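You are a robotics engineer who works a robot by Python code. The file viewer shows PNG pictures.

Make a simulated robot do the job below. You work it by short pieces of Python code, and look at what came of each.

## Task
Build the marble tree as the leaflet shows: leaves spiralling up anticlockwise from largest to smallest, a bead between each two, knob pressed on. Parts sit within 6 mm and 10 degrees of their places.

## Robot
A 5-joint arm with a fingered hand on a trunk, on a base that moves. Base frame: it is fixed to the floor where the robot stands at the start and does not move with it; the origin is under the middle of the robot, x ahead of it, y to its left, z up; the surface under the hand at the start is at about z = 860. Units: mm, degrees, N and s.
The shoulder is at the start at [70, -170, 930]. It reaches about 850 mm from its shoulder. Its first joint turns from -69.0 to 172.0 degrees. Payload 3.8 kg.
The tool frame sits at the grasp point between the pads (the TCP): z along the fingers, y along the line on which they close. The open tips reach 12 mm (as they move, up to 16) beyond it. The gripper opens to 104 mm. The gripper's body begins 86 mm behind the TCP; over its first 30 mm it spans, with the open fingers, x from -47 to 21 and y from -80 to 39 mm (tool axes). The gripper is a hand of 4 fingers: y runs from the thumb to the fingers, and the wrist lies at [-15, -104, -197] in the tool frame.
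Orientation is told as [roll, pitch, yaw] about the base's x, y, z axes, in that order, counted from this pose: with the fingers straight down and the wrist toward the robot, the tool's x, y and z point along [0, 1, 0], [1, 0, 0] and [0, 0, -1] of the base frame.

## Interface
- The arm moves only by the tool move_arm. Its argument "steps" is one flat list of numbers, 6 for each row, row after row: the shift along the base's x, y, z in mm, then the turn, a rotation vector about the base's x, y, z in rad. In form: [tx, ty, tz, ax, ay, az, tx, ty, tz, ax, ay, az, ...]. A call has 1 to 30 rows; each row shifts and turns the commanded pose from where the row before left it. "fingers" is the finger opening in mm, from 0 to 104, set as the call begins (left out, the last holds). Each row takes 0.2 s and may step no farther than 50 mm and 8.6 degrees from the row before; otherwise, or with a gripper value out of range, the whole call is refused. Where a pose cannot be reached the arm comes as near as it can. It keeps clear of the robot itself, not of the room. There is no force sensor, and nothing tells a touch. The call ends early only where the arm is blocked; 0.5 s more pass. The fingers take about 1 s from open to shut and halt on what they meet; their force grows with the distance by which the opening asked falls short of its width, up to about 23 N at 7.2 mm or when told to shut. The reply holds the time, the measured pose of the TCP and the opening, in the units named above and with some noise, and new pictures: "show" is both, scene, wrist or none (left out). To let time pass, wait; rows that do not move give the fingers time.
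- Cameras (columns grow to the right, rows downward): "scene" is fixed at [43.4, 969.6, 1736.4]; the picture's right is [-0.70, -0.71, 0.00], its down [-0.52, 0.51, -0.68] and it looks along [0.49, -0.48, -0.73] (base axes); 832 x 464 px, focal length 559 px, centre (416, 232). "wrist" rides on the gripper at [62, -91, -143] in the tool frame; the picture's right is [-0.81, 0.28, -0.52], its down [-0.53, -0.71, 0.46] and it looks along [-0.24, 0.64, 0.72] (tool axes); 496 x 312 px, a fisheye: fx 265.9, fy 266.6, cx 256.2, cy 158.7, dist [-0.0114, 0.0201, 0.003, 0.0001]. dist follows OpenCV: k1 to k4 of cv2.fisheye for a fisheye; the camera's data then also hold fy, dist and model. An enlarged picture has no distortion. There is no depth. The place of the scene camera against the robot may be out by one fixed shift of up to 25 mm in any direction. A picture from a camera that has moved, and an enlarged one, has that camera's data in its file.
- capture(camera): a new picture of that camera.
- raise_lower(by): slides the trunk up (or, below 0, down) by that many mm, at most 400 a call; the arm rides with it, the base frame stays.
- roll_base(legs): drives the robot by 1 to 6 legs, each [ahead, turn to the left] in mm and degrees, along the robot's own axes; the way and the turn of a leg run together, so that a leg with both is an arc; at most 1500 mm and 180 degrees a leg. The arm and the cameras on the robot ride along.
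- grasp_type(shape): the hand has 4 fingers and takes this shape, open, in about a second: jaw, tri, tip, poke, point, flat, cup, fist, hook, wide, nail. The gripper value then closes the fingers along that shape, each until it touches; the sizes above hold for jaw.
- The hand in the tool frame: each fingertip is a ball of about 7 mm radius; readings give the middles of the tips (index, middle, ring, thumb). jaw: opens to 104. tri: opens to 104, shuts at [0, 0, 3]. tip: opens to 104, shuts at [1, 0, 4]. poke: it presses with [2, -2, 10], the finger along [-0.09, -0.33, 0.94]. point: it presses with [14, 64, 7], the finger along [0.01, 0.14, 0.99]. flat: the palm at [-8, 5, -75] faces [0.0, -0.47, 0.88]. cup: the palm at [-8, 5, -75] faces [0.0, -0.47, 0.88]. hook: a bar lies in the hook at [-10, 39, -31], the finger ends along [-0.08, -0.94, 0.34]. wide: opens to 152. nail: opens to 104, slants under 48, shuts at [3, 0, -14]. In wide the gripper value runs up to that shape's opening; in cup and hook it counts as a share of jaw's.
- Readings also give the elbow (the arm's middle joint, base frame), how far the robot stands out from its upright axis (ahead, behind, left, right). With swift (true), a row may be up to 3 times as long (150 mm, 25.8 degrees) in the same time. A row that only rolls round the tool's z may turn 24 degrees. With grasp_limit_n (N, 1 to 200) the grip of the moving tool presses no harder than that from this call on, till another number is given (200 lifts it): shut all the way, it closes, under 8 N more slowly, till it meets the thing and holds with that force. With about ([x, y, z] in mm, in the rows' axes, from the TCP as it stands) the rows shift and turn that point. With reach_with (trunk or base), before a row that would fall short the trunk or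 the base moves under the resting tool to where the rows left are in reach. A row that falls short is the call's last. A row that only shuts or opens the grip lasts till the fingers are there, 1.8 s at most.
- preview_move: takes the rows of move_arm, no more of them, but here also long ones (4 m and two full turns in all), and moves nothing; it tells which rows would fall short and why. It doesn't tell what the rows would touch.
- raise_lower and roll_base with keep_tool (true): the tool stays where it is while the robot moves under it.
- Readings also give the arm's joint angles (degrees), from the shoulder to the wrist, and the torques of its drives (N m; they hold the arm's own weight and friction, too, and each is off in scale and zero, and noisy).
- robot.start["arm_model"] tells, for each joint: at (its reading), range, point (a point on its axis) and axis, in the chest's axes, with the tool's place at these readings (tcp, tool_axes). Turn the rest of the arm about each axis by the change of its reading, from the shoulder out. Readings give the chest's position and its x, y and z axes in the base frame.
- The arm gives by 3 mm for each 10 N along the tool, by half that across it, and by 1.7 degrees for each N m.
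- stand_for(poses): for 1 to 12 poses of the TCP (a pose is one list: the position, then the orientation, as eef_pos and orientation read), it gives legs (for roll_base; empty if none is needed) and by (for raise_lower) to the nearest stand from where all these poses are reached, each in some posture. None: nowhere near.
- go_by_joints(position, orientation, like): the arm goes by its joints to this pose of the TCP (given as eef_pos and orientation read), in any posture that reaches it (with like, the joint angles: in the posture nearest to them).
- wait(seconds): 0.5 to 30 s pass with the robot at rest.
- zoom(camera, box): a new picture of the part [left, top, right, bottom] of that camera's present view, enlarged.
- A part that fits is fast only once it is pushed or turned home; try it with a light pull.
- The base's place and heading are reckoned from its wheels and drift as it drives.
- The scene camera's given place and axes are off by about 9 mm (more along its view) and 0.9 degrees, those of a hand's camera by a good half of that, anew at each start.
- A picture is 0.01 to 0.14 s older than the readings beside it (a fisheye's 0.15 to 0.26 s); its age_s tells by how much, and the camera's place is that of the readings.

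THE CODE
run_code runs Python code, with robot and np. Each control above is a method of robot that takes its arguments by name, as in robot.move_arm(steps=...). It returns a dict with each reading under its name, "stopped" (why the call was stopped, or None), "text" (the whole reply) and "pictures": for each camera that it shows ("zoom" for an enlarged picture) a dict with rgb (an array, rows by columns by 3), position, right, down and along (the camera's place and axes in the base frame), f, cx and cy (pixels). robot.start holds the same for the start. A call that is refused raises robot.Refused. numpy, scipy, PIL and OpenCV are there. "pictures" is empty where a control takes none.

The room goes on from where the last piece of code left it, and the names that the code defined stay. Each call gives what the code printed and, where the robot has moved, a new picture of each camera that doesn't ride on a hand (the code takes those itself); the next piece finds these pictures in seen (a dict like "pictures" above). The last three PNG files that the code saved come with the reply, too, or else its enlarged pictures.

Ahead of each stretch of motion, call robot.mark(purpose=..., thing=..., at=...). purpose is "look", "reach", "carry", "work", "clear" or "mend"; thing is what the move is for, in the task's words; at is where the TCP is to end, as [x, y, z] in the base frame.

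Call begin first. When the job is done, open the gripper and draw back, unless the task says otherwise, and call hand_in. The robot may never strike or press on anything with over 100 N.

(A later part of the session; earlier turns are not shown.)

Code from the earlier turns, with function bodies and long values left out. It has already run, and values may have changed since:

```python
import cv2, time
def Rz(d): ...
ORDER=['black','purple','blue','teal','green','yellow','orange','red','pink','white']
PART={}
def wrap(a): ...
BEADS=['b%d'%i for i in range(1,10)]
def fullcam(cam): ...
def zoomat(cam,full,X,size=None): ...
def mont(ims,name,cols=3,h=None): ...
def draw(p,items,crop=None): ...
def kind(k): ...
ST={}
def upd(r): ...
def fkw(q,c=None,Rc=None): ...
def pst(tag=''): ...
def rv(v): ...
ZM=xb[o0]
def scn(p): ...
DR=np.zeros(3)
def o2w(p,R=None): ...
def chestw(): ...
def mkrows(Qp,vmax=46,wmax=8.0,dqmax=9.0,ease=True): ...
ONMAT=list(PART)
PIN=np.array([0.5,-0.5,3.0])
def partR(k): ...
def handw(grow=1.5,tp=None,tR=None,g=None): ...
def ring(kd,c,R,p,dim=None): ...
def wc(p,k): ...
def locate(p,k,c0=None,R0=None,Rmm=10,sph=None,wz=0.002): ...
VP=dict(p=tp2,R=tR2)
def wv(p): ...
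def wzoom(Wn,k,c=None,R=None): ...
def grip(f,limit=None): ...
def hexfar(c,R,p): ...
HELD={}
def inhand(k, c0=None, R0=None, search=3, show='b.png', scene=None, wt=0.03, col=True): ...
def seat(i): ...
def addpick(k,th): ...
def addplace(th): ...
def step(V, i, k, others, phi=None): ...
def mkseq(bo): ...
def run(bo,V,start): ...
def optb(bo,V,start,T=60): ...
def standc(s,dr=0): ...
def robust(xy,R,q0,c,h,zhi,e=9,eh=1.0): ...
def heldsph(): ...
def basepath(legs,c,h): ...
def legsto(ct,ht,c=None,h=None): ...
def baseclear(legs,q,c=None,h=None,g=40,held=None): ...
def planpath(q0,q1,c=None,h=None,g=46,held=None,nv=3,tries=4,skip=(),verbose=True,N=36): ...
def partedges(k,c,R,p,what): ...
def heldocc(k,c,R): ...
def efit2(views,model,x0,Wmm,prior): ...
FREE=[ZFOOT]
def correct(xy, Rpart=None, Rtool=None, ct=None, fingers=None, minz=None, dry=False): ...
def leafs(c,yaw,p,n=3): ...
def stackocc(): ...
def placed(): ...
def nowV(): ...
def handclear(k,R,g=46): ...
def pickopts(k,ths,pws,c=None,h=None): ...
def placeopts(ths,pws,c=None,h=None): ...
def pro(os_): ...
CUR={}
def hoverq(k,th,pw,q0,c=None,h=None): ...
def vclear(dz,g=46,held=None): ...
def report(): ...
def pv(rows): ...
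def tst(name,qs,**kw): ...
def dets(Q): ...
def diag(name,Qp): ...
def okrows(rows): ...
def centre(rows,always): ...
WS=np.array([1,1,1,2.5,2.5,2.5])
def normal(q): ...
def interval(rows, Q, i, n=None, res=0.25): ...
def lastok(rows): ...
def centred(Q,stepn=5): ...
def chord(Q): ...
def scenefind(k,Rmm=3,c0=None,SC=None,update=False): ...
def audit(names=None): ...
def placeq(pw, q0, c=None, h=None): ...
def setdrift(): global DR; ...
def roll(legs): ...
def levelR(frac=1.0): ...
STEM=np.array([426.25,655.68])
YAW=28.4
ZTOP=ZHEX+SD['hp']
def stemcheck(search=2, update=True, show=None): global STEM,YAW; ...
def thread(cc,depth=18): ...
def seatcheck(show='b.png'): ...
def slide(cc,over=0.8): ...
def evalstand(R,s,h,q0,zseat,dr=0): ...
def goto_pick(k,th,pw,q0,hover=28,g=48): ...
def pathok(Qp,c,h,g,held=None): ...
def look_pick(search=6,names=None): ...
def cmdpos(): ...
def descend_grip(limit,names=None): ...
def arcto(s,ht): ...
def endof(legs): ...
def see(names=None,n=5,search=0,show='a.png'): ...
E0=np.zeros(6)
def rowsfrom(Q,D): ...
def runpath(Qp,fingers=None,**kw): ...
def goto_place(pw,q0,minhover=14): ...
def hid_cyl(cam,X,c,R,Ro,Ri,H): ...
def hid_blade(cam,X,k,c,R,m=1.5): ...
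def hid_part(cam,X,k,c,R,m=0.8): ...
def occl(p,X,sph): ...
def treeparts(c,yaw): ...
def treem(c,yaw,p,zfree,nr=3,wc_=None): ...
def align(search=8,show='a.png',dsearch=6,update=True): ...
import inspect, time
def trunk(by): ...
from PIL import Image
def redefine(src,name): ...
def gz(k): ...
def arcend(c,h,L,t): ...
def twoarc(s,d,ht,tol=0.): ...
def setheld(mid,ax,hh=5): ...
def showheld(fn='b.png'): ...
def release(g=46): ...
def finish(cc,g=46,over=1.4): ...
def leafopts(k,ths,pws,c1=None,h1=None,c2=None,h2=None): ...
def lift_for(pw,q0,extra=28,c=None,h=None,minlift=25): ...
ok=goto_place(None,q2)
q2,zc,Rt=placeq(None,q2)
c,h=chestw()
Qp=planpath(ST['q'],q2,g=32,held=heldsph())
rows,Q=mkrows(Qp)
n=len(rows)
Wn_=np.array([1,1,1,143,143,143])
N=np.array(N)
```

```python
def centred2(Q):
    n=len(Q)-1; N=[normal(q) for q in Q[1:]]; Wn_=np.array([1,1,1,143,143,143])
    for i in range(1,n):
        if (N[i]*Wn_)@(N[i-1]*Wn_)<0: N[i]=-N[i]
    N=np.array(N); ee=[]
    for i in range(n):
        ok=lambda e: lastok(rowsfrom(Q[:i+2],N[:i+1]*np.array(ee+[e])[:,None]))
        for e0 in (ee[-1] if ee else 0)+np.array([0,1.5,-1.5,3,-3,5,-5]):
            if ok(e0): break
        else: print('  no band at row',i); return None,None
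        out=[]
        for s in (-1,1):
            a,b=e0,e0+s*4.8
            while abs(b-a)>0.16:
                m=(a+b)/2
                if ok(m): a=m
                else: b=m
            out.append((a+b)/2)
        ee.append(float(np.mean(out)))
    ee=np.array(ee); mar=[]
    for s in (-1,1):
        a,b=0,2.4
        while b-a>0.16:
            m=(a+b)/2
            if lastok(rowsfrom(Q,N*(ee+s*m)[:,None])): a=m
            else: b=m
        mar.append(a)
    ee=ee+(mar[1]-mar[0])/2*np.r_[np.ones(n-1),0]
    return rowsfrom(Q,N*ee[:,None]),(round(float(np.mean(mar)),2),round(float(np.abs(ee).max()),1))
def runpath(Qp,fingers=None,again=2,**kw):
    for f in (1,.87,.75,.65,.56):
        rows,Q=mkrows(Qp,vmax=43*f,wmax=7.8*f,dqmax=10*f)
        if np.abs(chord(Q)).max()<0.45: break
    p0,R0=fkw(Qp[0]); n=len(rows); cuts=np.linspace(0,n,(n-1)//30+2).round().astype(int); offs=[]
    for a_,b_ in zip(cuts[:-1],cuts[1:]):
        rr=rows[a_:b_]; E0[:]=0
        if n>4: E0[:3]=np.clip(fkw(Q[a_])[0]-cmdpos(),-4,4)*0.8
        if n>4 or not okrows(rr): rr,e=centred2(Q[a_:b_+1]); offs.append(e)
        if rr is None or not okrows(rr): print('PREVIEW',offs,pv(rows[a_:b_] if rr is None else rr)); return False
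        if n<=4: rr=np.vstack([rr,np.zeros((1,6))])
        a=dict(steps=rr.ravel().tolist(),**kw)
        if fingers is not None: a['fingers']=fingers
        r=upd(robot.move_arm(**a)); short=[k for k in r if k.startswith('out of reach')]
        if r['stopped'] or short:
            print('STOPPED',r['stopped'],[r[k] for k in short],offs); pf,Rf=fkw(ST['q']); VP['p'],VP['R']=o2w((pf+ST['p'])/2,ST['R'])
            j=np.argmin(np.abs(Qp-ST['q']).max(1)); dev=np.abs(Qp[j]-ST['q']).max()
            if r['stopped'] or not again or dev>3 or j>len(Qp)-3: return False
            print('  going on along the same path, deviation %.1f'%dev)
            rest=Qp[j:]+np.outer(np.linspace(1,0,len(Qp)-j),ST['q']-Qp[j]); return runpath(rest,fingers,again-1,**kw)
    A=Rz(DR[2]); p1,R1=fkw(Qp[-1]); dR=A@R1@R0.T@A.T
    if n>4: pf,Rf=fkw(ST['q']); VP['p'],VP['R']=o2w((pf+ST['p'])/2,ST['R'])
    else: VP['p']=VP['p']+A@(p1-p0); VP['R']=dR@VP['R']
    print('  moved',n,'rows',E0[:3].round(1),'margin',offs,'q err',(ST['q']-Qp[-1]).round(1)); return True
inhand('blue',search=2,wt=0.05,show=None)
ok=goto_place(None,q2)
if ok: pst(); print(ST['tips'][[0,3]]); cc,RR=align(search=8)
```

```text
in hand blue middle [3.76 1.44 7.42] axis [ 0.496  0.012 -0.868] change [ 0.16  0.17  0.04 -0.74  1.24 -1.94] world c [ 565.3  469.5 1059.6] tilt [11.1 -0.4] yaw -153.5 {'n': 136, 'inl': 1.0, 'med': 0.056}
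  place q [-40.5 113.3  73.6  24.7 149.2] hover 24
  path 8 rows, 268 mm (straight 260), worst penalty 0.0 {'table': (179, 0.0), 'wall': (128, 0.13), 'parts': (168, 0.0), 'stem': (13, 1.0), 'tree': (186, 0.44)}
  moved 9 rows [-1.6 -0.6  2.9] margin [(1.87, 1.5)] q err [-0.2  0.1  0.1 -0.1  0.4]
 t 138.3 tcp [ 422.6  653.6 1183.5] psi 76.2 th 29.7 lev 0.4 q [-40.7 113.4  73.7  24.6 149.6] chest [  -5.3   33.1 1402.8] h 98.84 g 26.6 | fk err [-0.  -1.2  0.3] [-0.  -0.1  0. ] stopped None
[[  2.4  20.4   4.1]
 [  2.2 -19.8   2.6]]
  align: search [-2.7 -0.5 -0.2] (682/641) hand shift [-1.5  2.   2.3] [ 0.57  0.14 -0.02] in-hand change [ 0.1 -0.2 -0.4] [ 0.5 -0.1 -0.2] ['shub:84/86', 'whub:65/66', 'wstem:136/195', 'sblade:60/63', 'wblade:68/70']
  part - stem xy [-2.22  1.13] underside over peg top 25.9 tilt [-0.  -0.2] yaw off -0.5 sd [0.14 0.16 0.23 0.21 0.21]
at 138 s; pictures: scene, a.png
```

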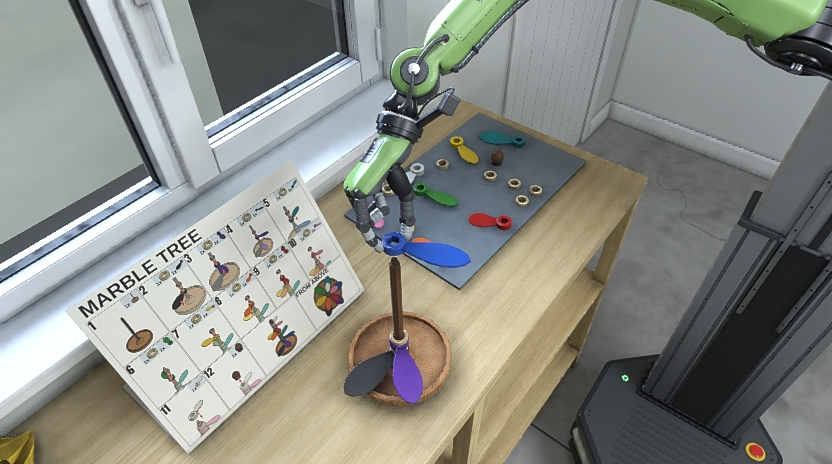

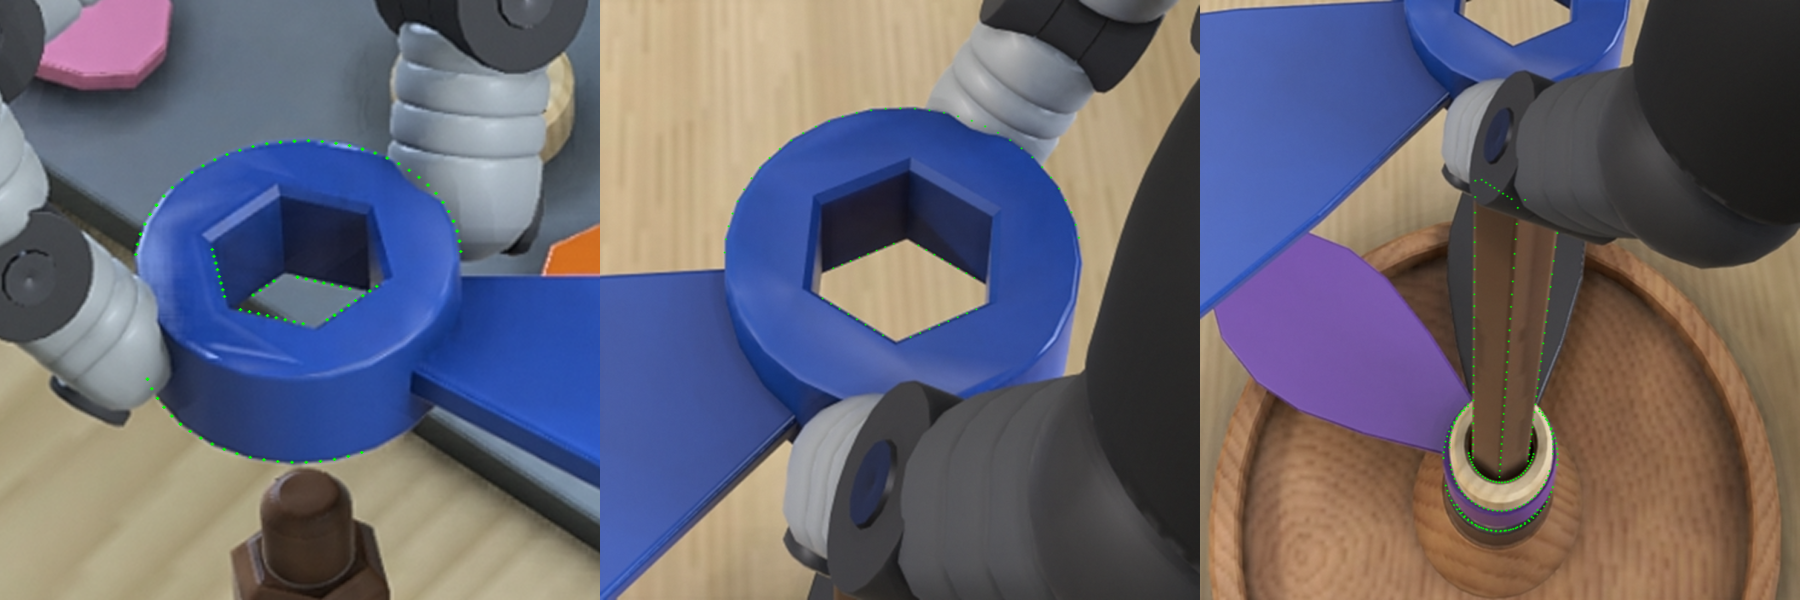

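```python
def approach(cc,gain=1.2,lev=0.7,tol=1.4):
    k=HELD['k']; RR=VP['R']@HELD['R']; e=cc[:2]-STEM; tilt=np.degrees(np.arccos(RR[2,2]))
    yo=abs(wrap(np.degrees(np.arctan2(RR[1,0],RR[0,0]))-YAW-60*(1+ORDER.index(k)))) if k in ORDER else 0
    if np.linalg.norm(e)>1.0 or tilt>(2.2 if k in ORDER else 3.5) or yo>1.5:
        if not correct(STEM-(gain-1)*e,levelR(lev if (tilt>1.2 or yo>1) else 0),minz=-(cc[2]-ZTOP+3)): return False,cc
    c_=VP['p']+VP['R']@HELD['c']
    if c_[2]-ZTOP>9: trunk(-(c_[2]-ZTOP-4))
    cc,RR=align(search=3,dsearch=4)
    tilt=np.degrees(np.arccos(RR[2,2])); yo=abs(wrap(np.degrees(np.arctan2(RR[1,0],RR[0,0]))-YAW-60*(1+ORDER.index(k)))) if k in ORDER else 0
    return (np.linalg.norm(cc[:2]-STEM)<tol and tilt<(3 if k in ORDER else 4.5) and yo<2.5),cc
setdrift()
ok,cc=approach(cc)
if ok: ok,cc=thread(cc)
```

```text
drift [ 0.4   3.65 -0.75] base s,d,h 37 1 98.1 residual [-1.1  1.5  2.3]
  correct by [ 2.66 -1.36] [ 0.  0. -0.] dz -1.3 q [-40.8 113.1  73.4  24.9 149.3] margin 22.7
  moved 1 rows [0. 0. 0.] margin [] q err [-0.   0.  -0.1 -0.   0. ]
  align: search [-0.7  0.1  0.3] (655/638) hand shift [ 0.8 -0.2  0.4] [ 0.62  0.03 -0.08] in-hand change [ 0.8 -0.  -0.1] [-1.2  0.7 -2.1] ['shub:85/87', 'whub:66/67', 'wstem:137/180', 'sblade:58/64', 'wblade:67/70']
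  part - stem xy [ 0.71 -0.31] underside over peg top 4.9 tilt [0.6 0.9] yaw off -2.6 sd [0.16 0.16 0.25 0.22 0.21]
at 140 s; pictures: scene, a.png
```

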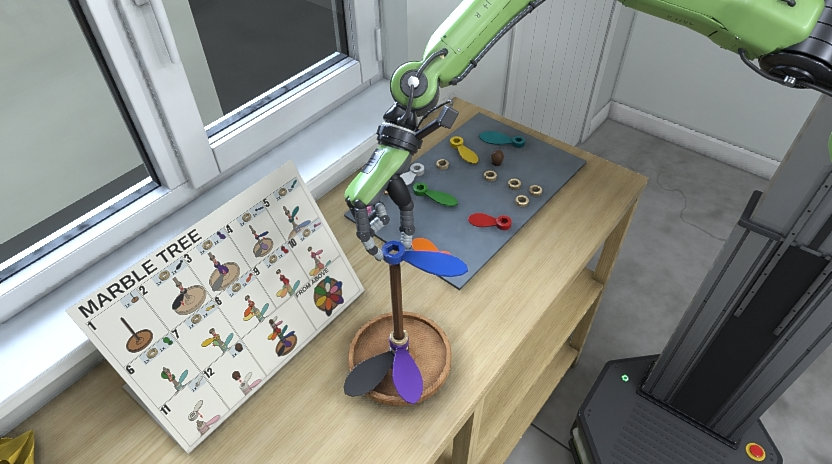

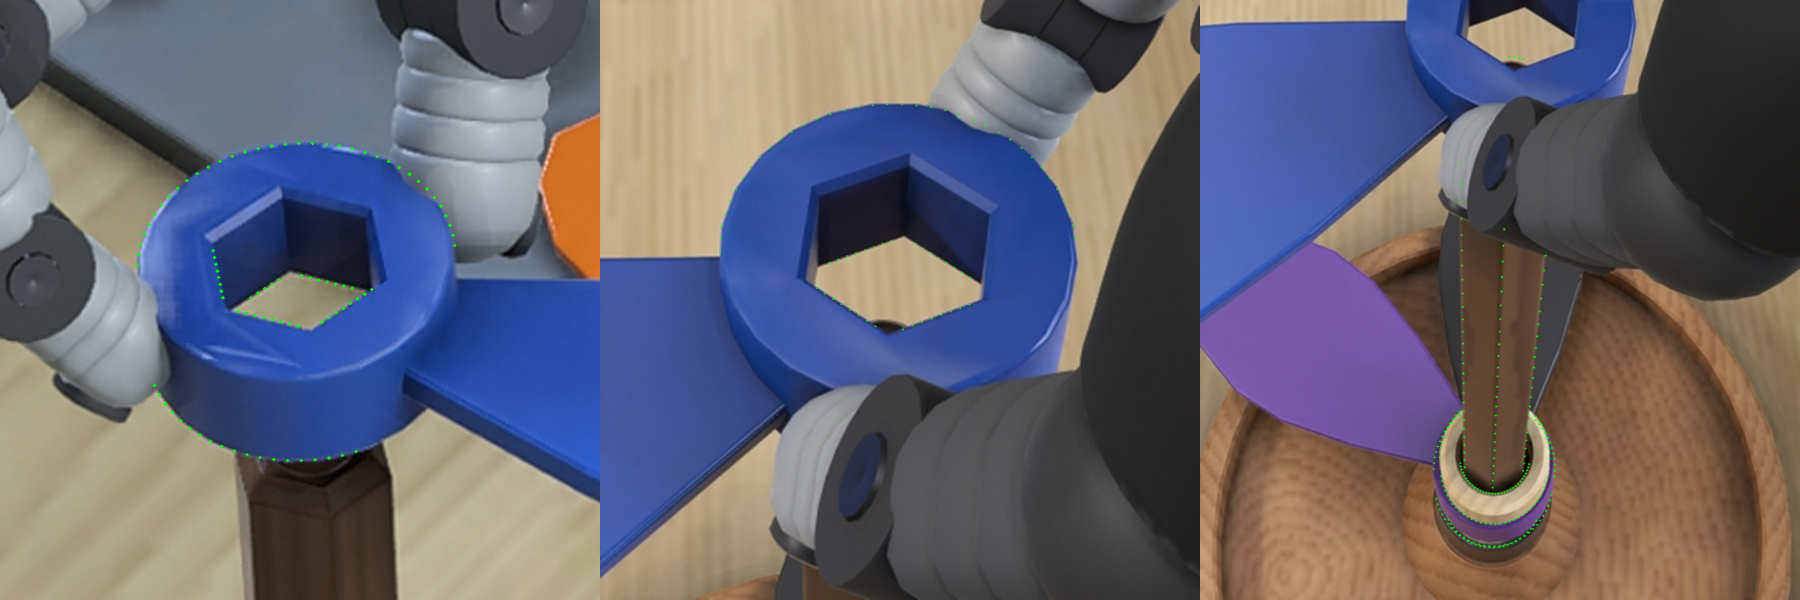

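```python
ok,cc=thread(cc); print(ST['tips'][[0,3]])
```

```text
align: search [-1.9  0.4 -0.1] (752/658) hand shift [-0.3  0.2  1.4] [ 0.47  0.25 -0.08] in-hand change [ 0.1 -0.1  0.3] [0.2 0.  0. ] ['shub:43/44', 'whub:36/37', 'wstem:175/227', 'sblade:61/64', 'wblade:64/69']
  part - stem xy [ 0.16 -0.2 ] underside over peg top -28.0 tilt [0.7 0.8] yaw off -2.6 sd [0.09 0.09 0.13 0.24 0.22]
  threaded slip 0.3 tilt 1.0 [ 9.92  7.39 -2.3  -0.08  0.13]
[[  2.4  20.4   4.1]
 [  3.5 -20.9   2.7]]
at 141 s; pictures: scene, a.png
```

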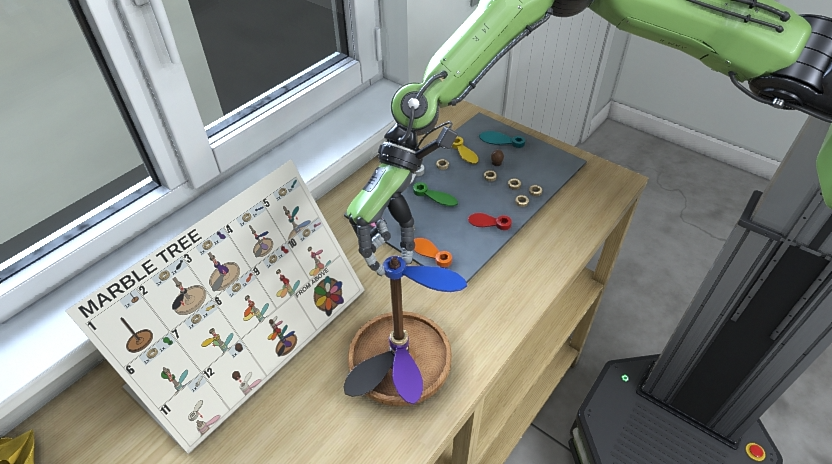

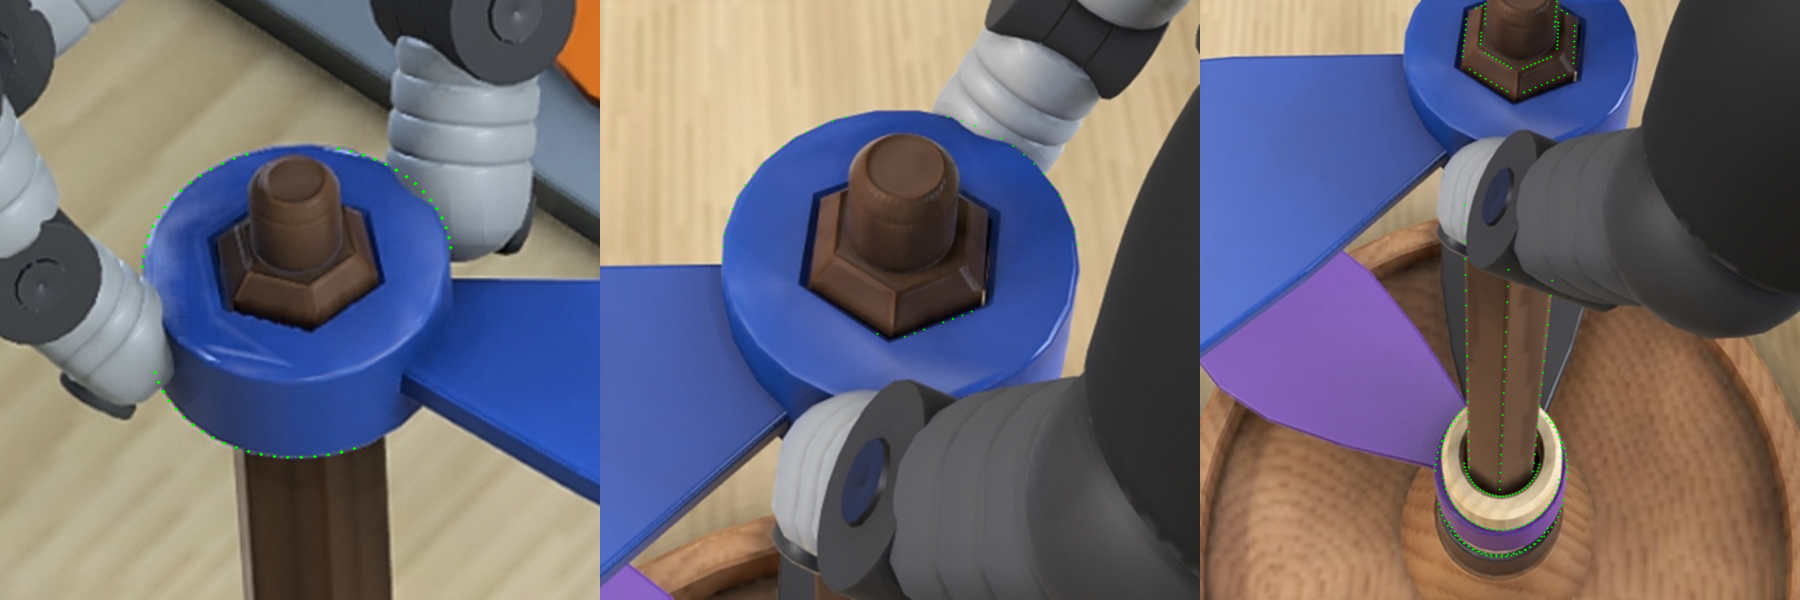

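```python
ok=finish(cc,46)
audit()
```

```text
{'table': (79, 1.0), 'wall': (133, 1.0), 'parts': (189, 1.0), 'stem': (6, 0.0), 'tree': (1, 1.0)}
  slid [428.8 653.4 956.3] [10.8   9.17 -0.9   0.67  0.14] 28.2
  gap over seat 0.04 [-0.1  -0.17] ['s:48/53']
  gap over seat -0.74 [-0.05 -0.14] ['s:52/56']
  stem moved by [-0.45  0.11  0.26] ['s:120/129']
  stem updated
  stack top 963.6
  audit: teal 0.3 (56%), green 0.4 (27%), yellow 0.6 (6%), orange 0.3 (66%), red 0.4 (85%), pink 0.1 (94%), white 0.6 (71%), b2 0.2 (83%), b3 0.2 (84%), b4 0.2 (81%), b5 0.3 (78%), b6 3.1 (7%), b7 0.3 (86%), b8 3.4 (9%)
at 145 s; pictures: scene, b.png
```

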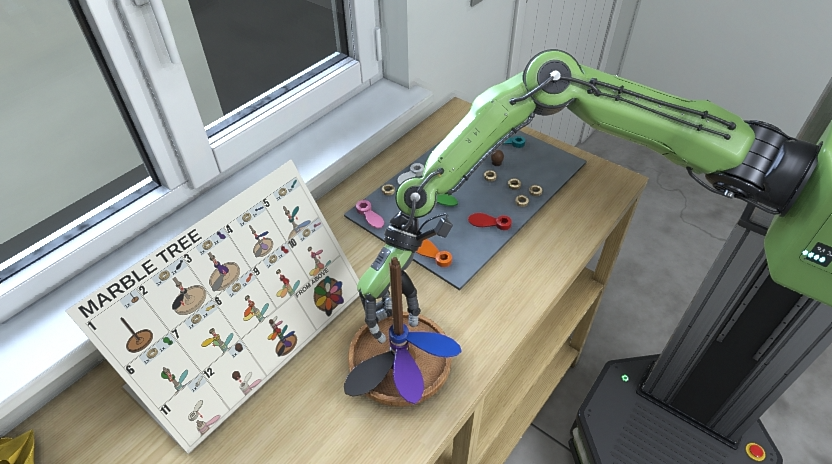

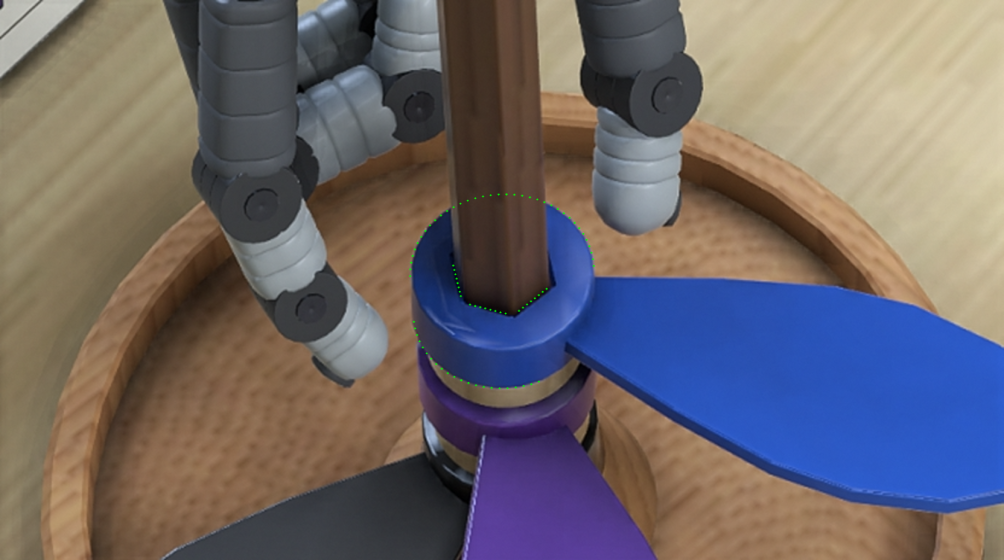

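```python
def look_pick(search=6,names=None):
    k=CUR['k']; info=see(names,search=search)
    if info is not None: setdrift()
    Wn=wv(fullcam('wrist')); p=wzoom(Wn,k); o=locate(wc(wv(p),k),k,Rmm=3,sph=handw(0,VP['p'],VP['R']),wz=0.3)
    d=o['c']-p['position']; c=p['position']+d*(ZM-p['position'][2])/d[2]
    print('  target vs map',(o['c']-np.r_[PART[k]['p'],ZM]).round(1),'on mat',(c[:2]-PART[k]['p']).round(1),'yaw %.1f'%o['dyaw'],o['info']); mont([draw(o['pic'],[o['m']])],'b.png',h=500)
    CUR['good']=o['info']['inl']>0.85 and o['info']['n']>45 and np.linalg.norm(c[:2]-PART[k]['p'])<2.5
    if CUR['good']: PART[k]['p']=(c[:2]+o['c'][:2])/2
    return report()
ok=goto_pick('b4',30,66,[-45,49,25,67,91],hover=28,g=44)
if ok: pst(); e,al,ac=look_pick()
```

```text
hover q [-44.7  48.7  24.6  66.8  91.5] trunk by 266
{'table': (79, 0.0), 'wall': (134, 0.0), 'parts': (190, 0.0), 'stem': (13, 0.0), 'tree': (5, 0.0)}
  path 16 rows, 623 mm (straight 617), worst penalty 0.0 {'table': (31, 1.0), 'wall': (165, 0.36), 'parts': (24, 1.0), 'stem': (37, 0.11), 'tree': (175, 0.29)}
STOPPED None ['row 16 (row 16: the arm is stretched; short by 12.0 mm and 1.0 degrees)'] [(1.87, 1.9)]
  going on along the same path, deviation 0.4
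  moved 2 rows [0. 0. 0.] margin [] q err [-0.6  0.3  0.8 -0.5  0.2]
 t 152.9 tcp [573.9 143.1 910. ] psi 66.9 th 29.9 lev -0.4 q [-45.3  49.   25.4  66.3  91.7] chest [  -4.2   33.3 1443.6] h 98.85 g 44.3 | fk err [-0.3 -0.8 -0. ] [ 0.   0.  -0.1] stopped None
  see shift [ 0.01 -2.43  0.17] [0.17 0.22 0.07] ['b2:134/134', 'b3:133/133', 'red:91/113', 'b8:107/107', 'b4:65/65'] sd [0.05 0.07 0.22] spread 1.6
  drift [ 0.39  3.31 -0.75] base s,d,h 37 2 98.1 residual [ 0.  -1.4 -1.1]
  target vs map [-0.   0.1 -0.1] on mat [-0.  0.] yaw -0.0 {'n': 64, 'inl': 1.0, 'med': 0.023}
  pinch - part [ 1.18 -2.57 27.31] along closing line -2.0 across -2.1 level -0.3
at 153 s; pictures: scene, a.png, b.png
```

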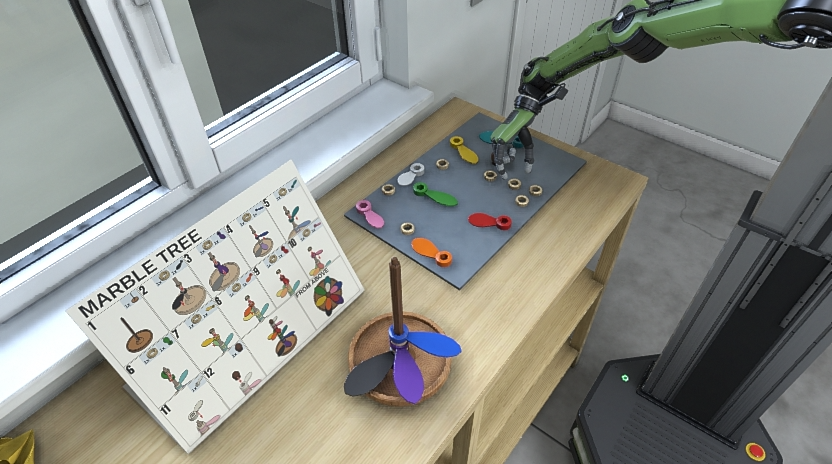

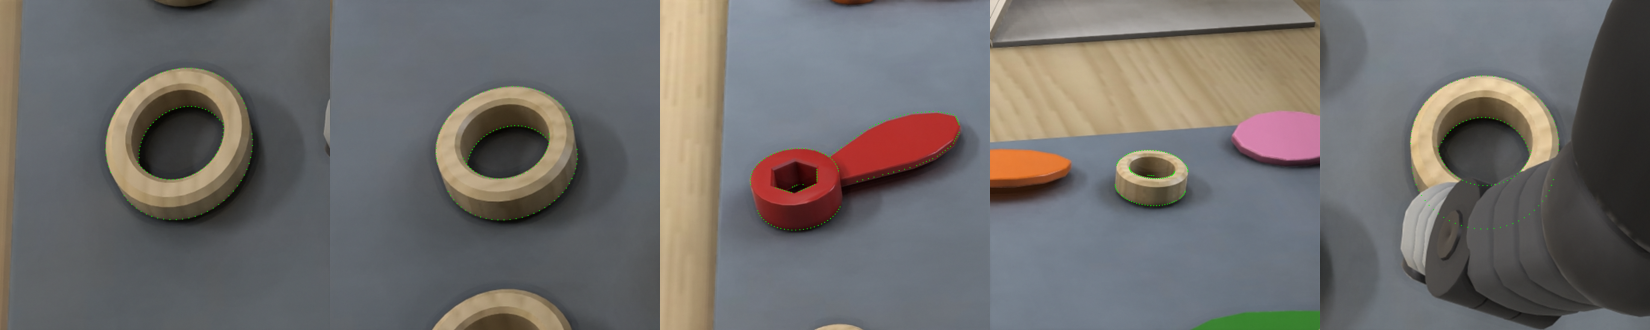

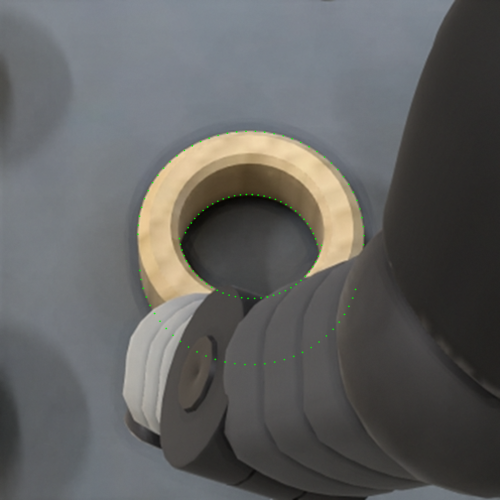

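```python
def bands(Q,lead=0):
    n=len(Q)-1; N=[normal(q) for q in Q[1:]]; Wn_=np.array([1,1,1,143,143,143])
    for i in range(1,n):
        if (N[i]*Wn_)@(N[i-1]*Wn_)<0: N[i]=-N[i]
    N=np.array(N)*np.sign(N[0][2]); ee=[]
    for i in range(n):
        ok=lambda e: lastok(np.vstack([np.zeros((lead,6)),rowsfrom(Q[:i+2],N[:i+1]*np.array(ee+[e])[:,None])]))
        for e0 in (ee[-1] if ee else 0)+np.array([0,1.5,-1.5,3,-3,5,-5]):
            if ok(e0): break
        out=[]
        for s in (-1,1):
            a,b=e0,e0+s*4.8
            while abs(b-a)>0.1:
                m=(a+b)/2
                if ok(m): a=m
                else: b=m
            out.append((a+b)/2)
        ee.append(float(np.mean(out)))
    return np.array(ee)
qq=np.array([-43,113,80,11,156.]); E0[:]=0
Qa=ST['q']+np.outer(np.linspace(0,.75,13),qq-ST['q']); Qb=ST['q']+np.outer(np.linspace(0,.75,25),qq-ST['q'])
print(bands(Qa).round(2)); print(bands(Qa,3).round(2)); b_=bands(Qb); print(b_[1::2].round(2)); print(b_.round(2))
print([robot.capture(camera='wrist').get('chest position') for _ in range(4)])
```

```text
[-0.52 -0.45 -0.6  -0.3  -0.04  0.04 -0.52  0.15  0.75  0.26 -0.19 -0.07]
[ 0.08  0.53  0.49 -0.41 -0.04  0.38  0.11 -0.23 -0.34 -0.9  -0.04  0.26]
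[-0.45 -0.34  0.07 -0.23 -0.11 -0.34 -0.19 -1.28 -1.2  -0.3  -0.49 -1.2 ]
[-0.45 -0.45 -0.6  -0.34 -0.    0.07 -0.41 -0.23  0.   -0.11 -0.19 -0.34 -0.56 -0.19 -0.23 -1.28 -0.98 -1.2  -1.43 -0.3  -0.53 -0.49 -0.34 -1.2 ]
[None, None, None, None]
at 153 s; pictures: scene
```

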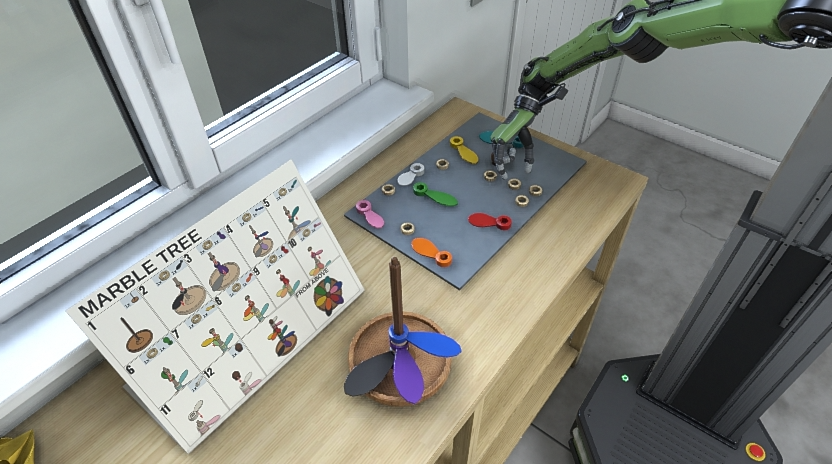

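```python
def centred2(Q):
    n=len(Q)-1; N=[normal(q) for q in Q[1:]]; Wn_=np.array([1,1,1,143,143,143])
    for i in range(1,n):
        if (N[i]*Wn_)@(N[i-1]*Wn_)<0: N[i]=-N[i]
    N=np.array(N); ee=[]
    for i in range(n):
        ok=lambda e: lastok(rowsfrom(Q[:i+2],N[:i+1]*np.array(ee+[e])[:,None]))
        for e0 in (ee[-1] if ee else 0)+np.array([0,1.5,-1.5,3,-3,5,-5]):
            if ok(e0): break
        else: print('  no band at row',i); return None,None
        out=[]
        for s in (-1,1):
            a,b=e0,e0+s*4.8
            while abs(b-a)>0.31:
                m=(a+b)/2
                if ok(m): a=m
                else: b=m
            out.append((a+b)/2)
        ee.append(float(np.mean(out)))
    ee=np.array(ee); t=np.linspace(-1,1,n); m=ee.mean(); sl=(ee*t).sum()/max((t*t).sum(),1e-9)
    es_=m*(0.75 if n>4 else 1)+0.4*sl*t*(n>6)
    return rowsfrom(Q,N*es_[:,None]),'mean %.1f slope %.1f sd %.1f'%(m,sl,ee.std())
redefine(inspect.getsource(runpath).replace("if rr is None or not okrows(rr): print","if rr is None: print"),'runpath')
def pickfix(e,al,ac):
    k=CUR['k']
    if abs(ac)>(1.3 if k in ORDER else 1.7) or abs(al)>3.2:
        if not correct(PART[k]['p'],Rtool=VP['R'],ct=PIN,minz=-14): return False
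        see(search=2,show=None); e,al,ac=report()
    return abs(ac)<2.2 and abs(al)<4
if pickfix(e,al,ac): ok=descend_grip(14); print(ok)
```

```text
correct by [-1.18  2.57] [-0.  0. -0.] dz -1.7 q [-45.3  49.   26.1  65.6  91.7] margin 20.7
  moved 1 rows [0. 0. 0.] margin [] q err [ 0.1 -0.   0.  -0.2 -0. ]
  see shift [-0.11  0.92 -0.71] [0.18 0.2  0.05] ['b2:134/134', 'b3:133/133', 'red:92/106', 'b8:107/107', 'b4:54/54'] sd [0.05 0.07 0.24] spread 0.6
  pinch - part [-0.16  0.83 25.  ] along closing line 0.6 across 0.5 level -0.3
  pinch - part [-0.16  0.83 25.  ] along closing line 0.6 across 0.5 level -0.3
  see shift [ 1.67 -0.01  0.39] [0.16 0.3  0.06] ['b2:134/134', 'b3:132/132', 'red:94/97', 'b4:95/95', 'b8:107/107'] sd [0.04 0.09 0.18] spread 2.1
  pinch - part [ 1.5   0.81 -0.61] along closing line 1.4 across -1.0 level -0.4
  see shift [-0.65 -0.38 -1.25] [0.14 0.18 0.08] ['b2:133/133', 'b3:131/131', 'red:90/101', 'b4:93/93', 'b8:107/107'] sd [0.04 0.09 0.19] 
  pinch - part [ 0.86  0.43 -0.46] along closing line 0.7 across -0.6 level -0.3
  width 24.8 tips gap 21.4
  in hand b4 middle [-1.53 -1.98  7.72] axis [ 0.502 -0.063 -0.862] change [-0.06 -0.3  -0.15  2.96 -1.42  0.  ] world c [573.  140.3 868.7] tilt [-1.4 -3. ] yaw -0.0 {'n': 71, 'inl': 0.99, 'med': 0.029}
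True
at 157 s; pictures: scene, b.png
```

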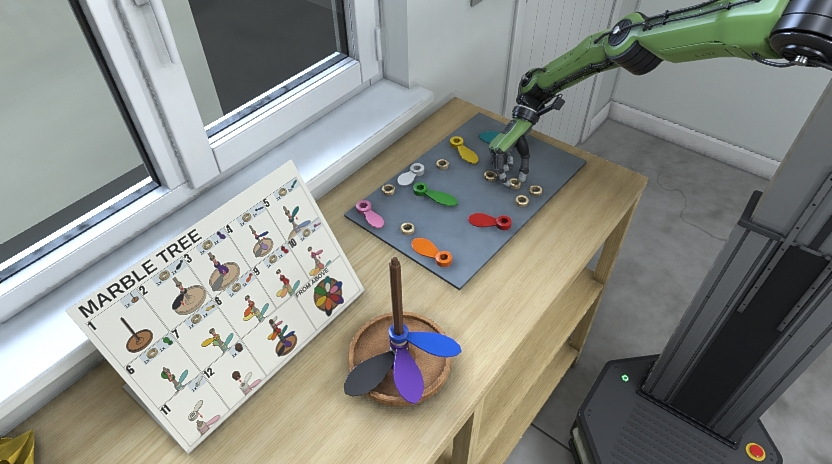

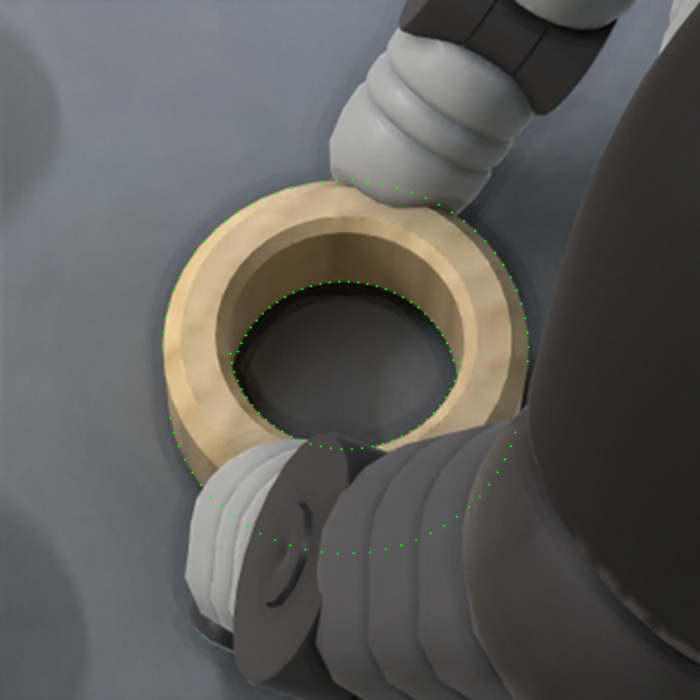

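```python
redefine(inspect.getsource(descend_grip).replace("(-0.5,0.9)","(-1.2,0.5)").replace("(-0.8,1.8)","(-1.2,1.6)").replace("trunk(-e[2]-1.0)","trunk(-e[2]-0.9)"),'descend_grip')
def gz(k): return ZM+(11.2 if k in ORDER else 10.2 if k in BEADS else 24)
q2=lift_for(66,[-43,113,80,11,156])
info=inhand('b4',search=2,wt=0.1); print(ST['tips'][[0,3]],ST['g'])
print(placeq(66,q2)[:2],chestw())
```

```text
place q [-45.4 115.7  76.1  16.7 160.1] chest 1409 now 1416
  lifted 25, tips gap 15.3
  in hand b4 middle [ 1.01 -4.11  4.64] axis [ 0.465 -0.17  -0.869] change [-0.38 -3.46  3.92  6.47 -0.64  0.  ] world c [571.6 139.2 897.7] tilt [-2.  -9.4] yaw -0.2 {'n': 37, 'inl': 0.73, 'med': 0.146}
[[  0.7  11.7   3. ]
 [  1.6 -17.6   3.3]] 20.1
(array([-50.58572947, 120.85450765,  69.98651505,  24.58079899, 166.06121857]), np.float64(1408.0460108336529)) (array([  -3.7751409 ,   36.26484083, 1442.6       ]), np.float64(98.09767865146112))
at 158 s; pictures: scene, b.png
```

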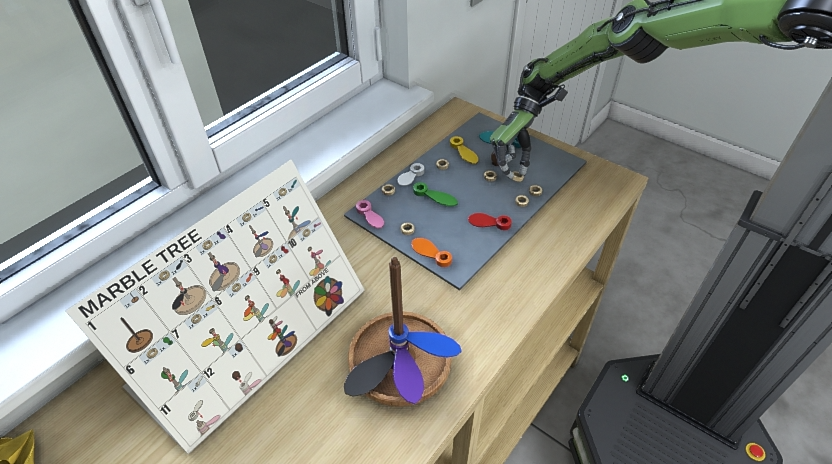

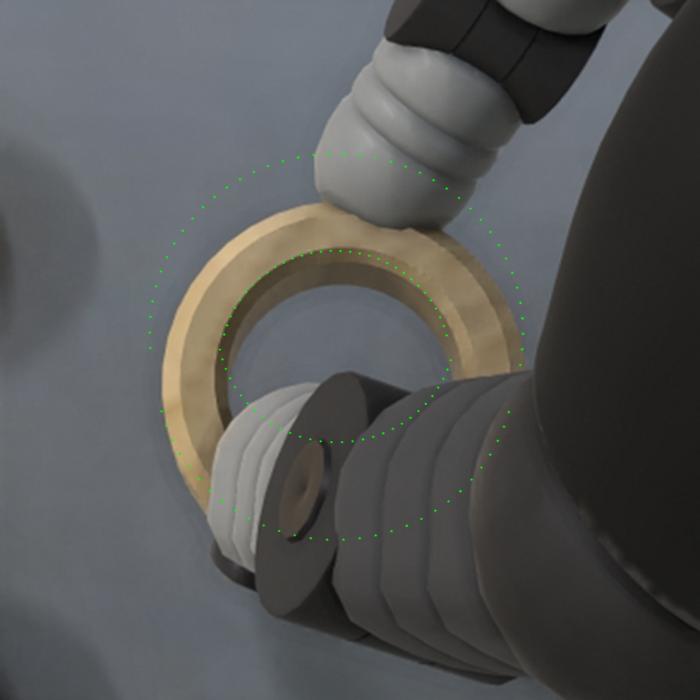

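```python
tp,tR=VP['p'],VP['R']; SC=scn(fullcam('scene')); Wn=wv(fullcam('wrist'))
c0=tp+tR@np.array([-1.5,-2,8.5])
a=wc(scn(zoomat('scene',SC,c0,110)),None); b=wc(wv(zoomat('wrist',Wn,c0,76)),None); sph=handw(0,tp,tR)
best=None
for tilt in (15,22,29,36):
  for dz in (-2,0,2):
    def pose(x): R=rv(x[3:6]); return c0+x[:3]-R@[0,0,5],R
    y=tR[:,1]; ax=np.cross([0,0,1],-y); x0=np.r_[0,0,dz,ax*tilt]
    mod=lambda x,p: ring('bead',*pose(x),p) if False else ring(kind('b4'),*pose(x),p)
    x,info,sd=efit2([(dict(a,tag='s'),sph),(dict(b,tag='w'),sph)],mod,x0,(2.5,1.5,1,.6),lambda x:np.r_[x[:3]*.01,(x[3:6]-x0[3:6])*[.005,.005,1]])
    s=sum(int(t.split(':')[1].split('/')[0]) for t in info)
    if best is None or s>best[0]: best=(s,x,info)
s,x,info=best; cb,Rb=pose(x); print(x.round(1),info,'tilt',np.degrees(np.arccos(Rb[2,2])),'middle',c0+x[:3],'lowest over mat',(c0+x[:3])[2]-ZM-14.5*np.sqrt(1-Rb[2,2]**2)-4.5*Rb[2,2])
mont([draw(a,[mod(x,a)]),draw(b,[mod(x,b)])],'b.png',2,700)
```

```text
[-0.8 -3.2 -1.3 18.7 -2.9 -0. ] ['s:78/83', 'w:40/59'] tilt 18.89506237980821 middle [571.68720926 136.95538781 896.76676481] lowest over mat 18.935973857725855
at 158 s; pictures: none, as the robot has not moved
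```

View /tmp/b.png

```text
The path /tmp/b.png does not exist. Please provide a valid path.
```

```python
mont([draw(a,[mod(x,a)]),draw(b,[mod(x,b)])],'d.png',2,700)
```

```text
at 158 s; pictures: none, as the robot has not moved
```

```python
import os
print(os.getcwd(), [ (f,os.path.getmtime(f)) for f in os.listdir('.') if f.endswith('.png')][-6:])
im=np.hstack([cv2.resize(draw(v,[mod(x,v)]),(700,700)) for v in (a,b)]); Image.fromarray(im).save('c.png')
```

```text
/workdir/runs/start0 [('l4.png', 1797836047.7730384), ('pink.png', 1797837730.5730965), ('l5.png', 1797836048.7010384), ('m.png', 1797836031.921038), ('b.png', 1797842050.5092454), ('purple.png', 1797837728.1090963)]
at 158 s; pictures: c.png
```

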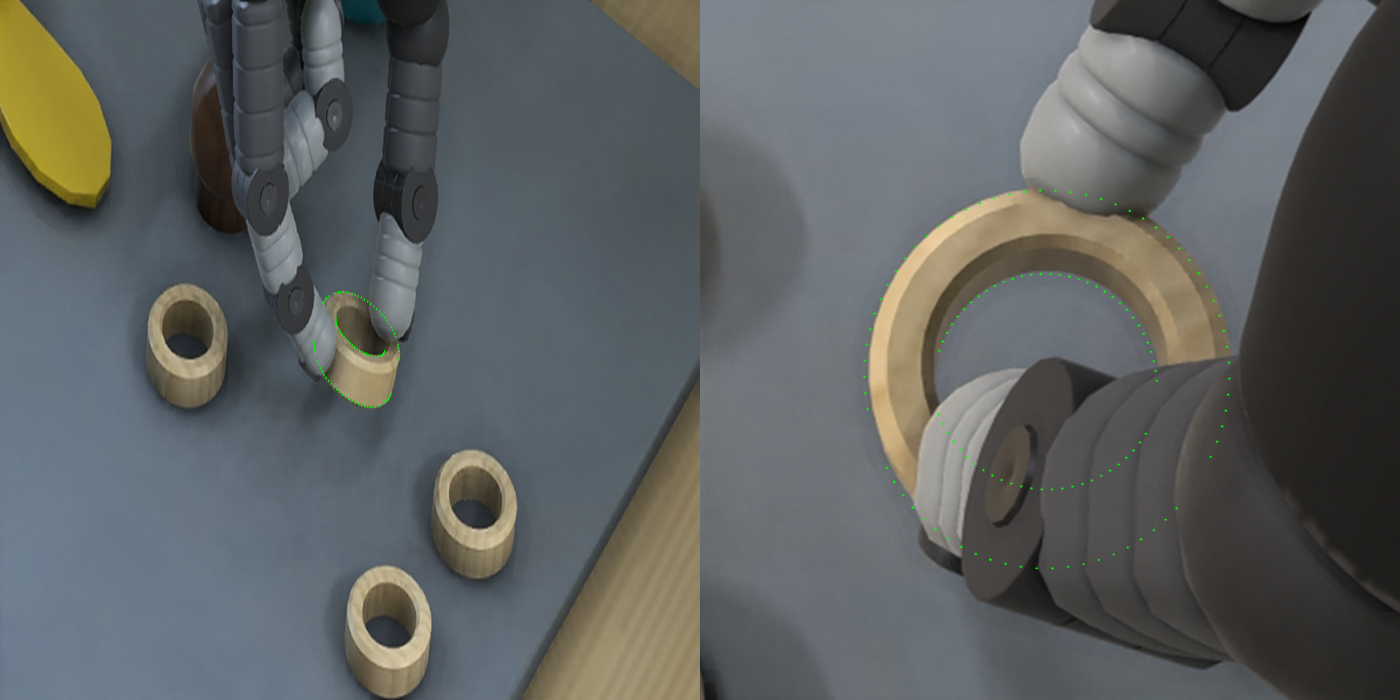

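```python
robot.mark(purpose="mend",thing="bead",at=[572,138,878])
trunk(-19); print(ST['tips'][[0,3]],ST['g'])
grip(44)
HELD.clear(); ONMAT.append('b4')
c,o=scenefind('b4',Rmm=14,update=True); print(c,o['info'])
e,al,ac=look_pick(search=3)
```

```text
[[  0.7  11.7   3. ]
 [  3.1 -18.7   2.5]] 20.0
[569.9867074  136.15460362 868.8776609 ] {'n': 126, 'inl': 0.79, 'med': 0.091}
  see shift [-0.48 -0.    1.15] [ 0.29  0.34 -0.09] ['b2:134/134', 'b3:133/133', 'red:92/98', 'b4:74/74', 'b8:107/107'] sd [0.04 0.09 0.21] spread 1.3
  drift [ 0.63  2.99 -0.74] base s,d,h 37 1 98.1 residual [ 0.8 -1.1 -1.3]
  target vs map [ 0.2  0.2 -0.4] on mat [0.1 0. ] yaw 0.0 {'n': 72, 'inl': 1.0, 'med': 0.036}
  pinch - part [3.4  4.9  6.89] along closing line 5.8 across -1.1 level -0.3
at 160 s; pictures: scene, a.png, b.png
```

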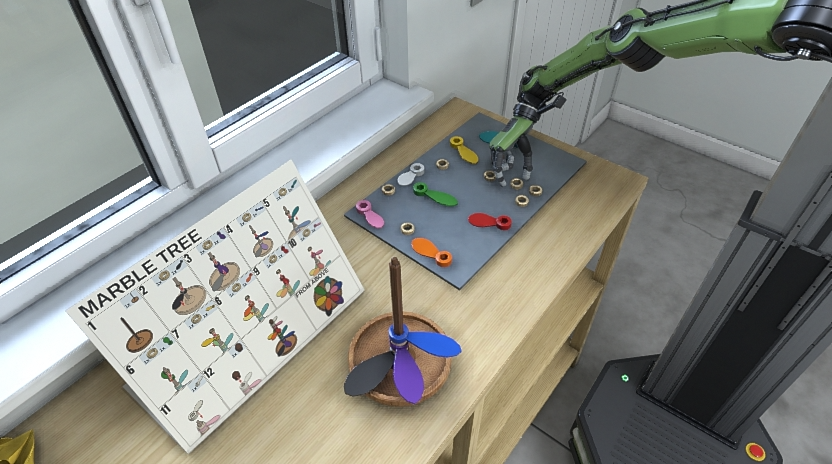

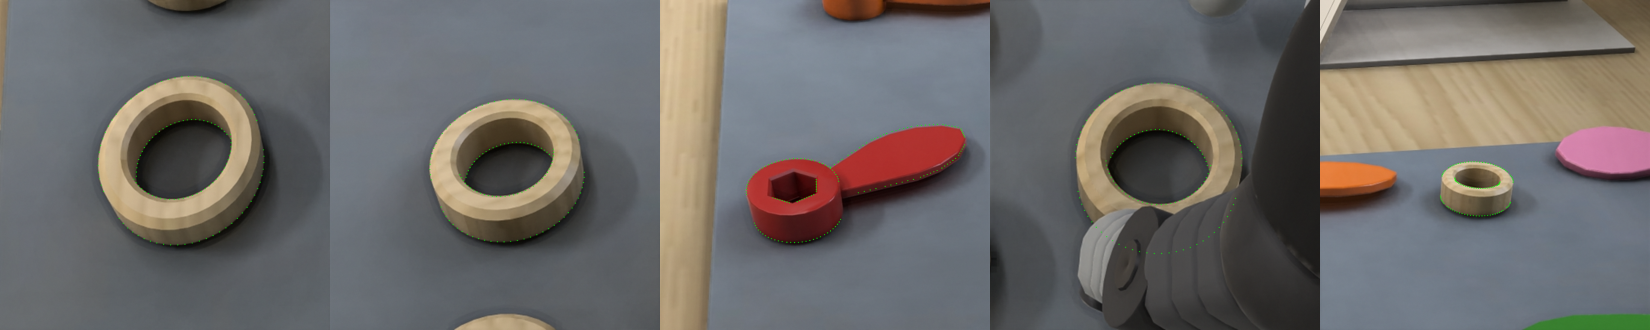

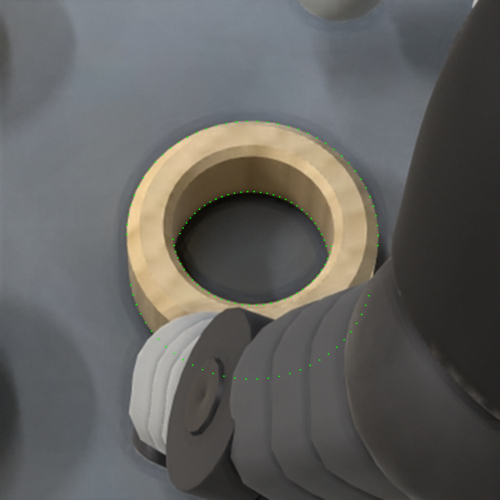

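```python
def gz(k): return ZM+(10.6 if k in ORDER else 8.9 if k in BEADS else 24)
def tipgap(): return ST['tips'][0,1]-ST['tips'][3,1]-14
def descend_grip(limit,names=None):
    k=CUR['k']; e,al,ac=report(); trunk(-e[2]-0.7); see(names,search=2,show=None); e,al,ac=report()
    lo,hi=((-1.0,0.55) if k in BEADS else (-1.5,1.6))
    if not lo<e[2]<hi: trunk(-e[2]+(0.6 if e[2]<0 else -0.6)); see(names,search=0,show=None); e,al,ac=report()
    if abs(ac)>2.6 or abs(al)>5: print('  NOT GRIPPED'); return False
    grip(0,limit); gapw=tipgap(); print('  width',ST['g'],'tips gap %.1f'%gapw,ST['tips'][[0,3]].tolist())
    c0=np.r_[PART[k]['p'],ZM]+VP['R'][:,1]*(al-0.3)
    HELD.clear(); inhand(k,VP['R'].T@(c0-VP['p']),VP['R'].T@partR(k),search=3,wt=0.1); heldinfo()
    return (26<gapw<32.5) if k in ORDER else (22.5<gapw<29)
def heldinfo():
    a=HELD['R'][:,2]; t=ST['tips'][[0,3]]-HELD['c']; u=np.cross(a,[0,1,0]); print('  tip heights over the underside (index, thumb)',(t@a).round(1),'across',(t@u).round(1))
if pickfix(e,al,ac): ok=descend_grip(7.5); print(ok)
```

```text
correct by [-3.4 -4.9] [0. 0. 0.] dz -2.9 q [-45.2  48.3  25.8  65.6  91. ] margin 20.8
  moved 2 rows [0. 0. 0.] margin [] q err [-0.1  0.2  0.3 -0.   0.2]
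  see shift [-0.52  3.11  2.23] [0.25 0.12 0.04] ['b2:134/134', 'b3:132/132', 'b4:80/80', 'red:92/102', 'b8:107/107'] sd [0.04 0.09 0.2 ] spread 10.5
  pinch - part [0.81 1.64 4.9 ] along closing line 1.8 across -0.1 level -0.3
  pinch - part [0.81 1.64 4.9 ] along closing line 1.8 across -0.1 level -0.3
  see shift [-1.27  0.13  2.98] [-0.01  0.23 -0.06] ['b2:134/134', 'b3:131/131', 'b4:80/80', 'red:91/101', 'b8:107/107'] sd [0.04 0.1  0.2 ] spread 1.1
  pinch - part [-0.46  1.76  2.28] along closing line 1.4 across 1.1 level -0.3
  see shift [ 0.81 -0.34  0.71] [ 0.46  0.15 -0.07] ['b2:134/134', 'b3:132/132', 'red:90/100', 'b4:88/88', 'b8:106/107'] sd [0.04 0.1  0.19] 
  pinch - part [0.36 1.42 0.11] along closing line 1.4 across 0.2 level -0.0
  width 34.2 tips gap 40.5 [[1.1, 27.8, 4.4], [2.0, -26.7, 4.9]]
  in hand b4 middle [-1.87 -2.47  6.57] axis [ 0.503  0.01  -0.864] change [-0.05  0.16 -0.27 -0.59  0.14  0.  ] world c [569.9 135.7 868.6] tilt [0.1 0.6] yaw -0.0 {'n': 83, 'inl': 1.0, 'med': 0.021}
  tip heights over the underside (index, thumb) [8.7 8.2] across [1.5 2.5]
False
at 163 s; pictures: scene, b.png
```

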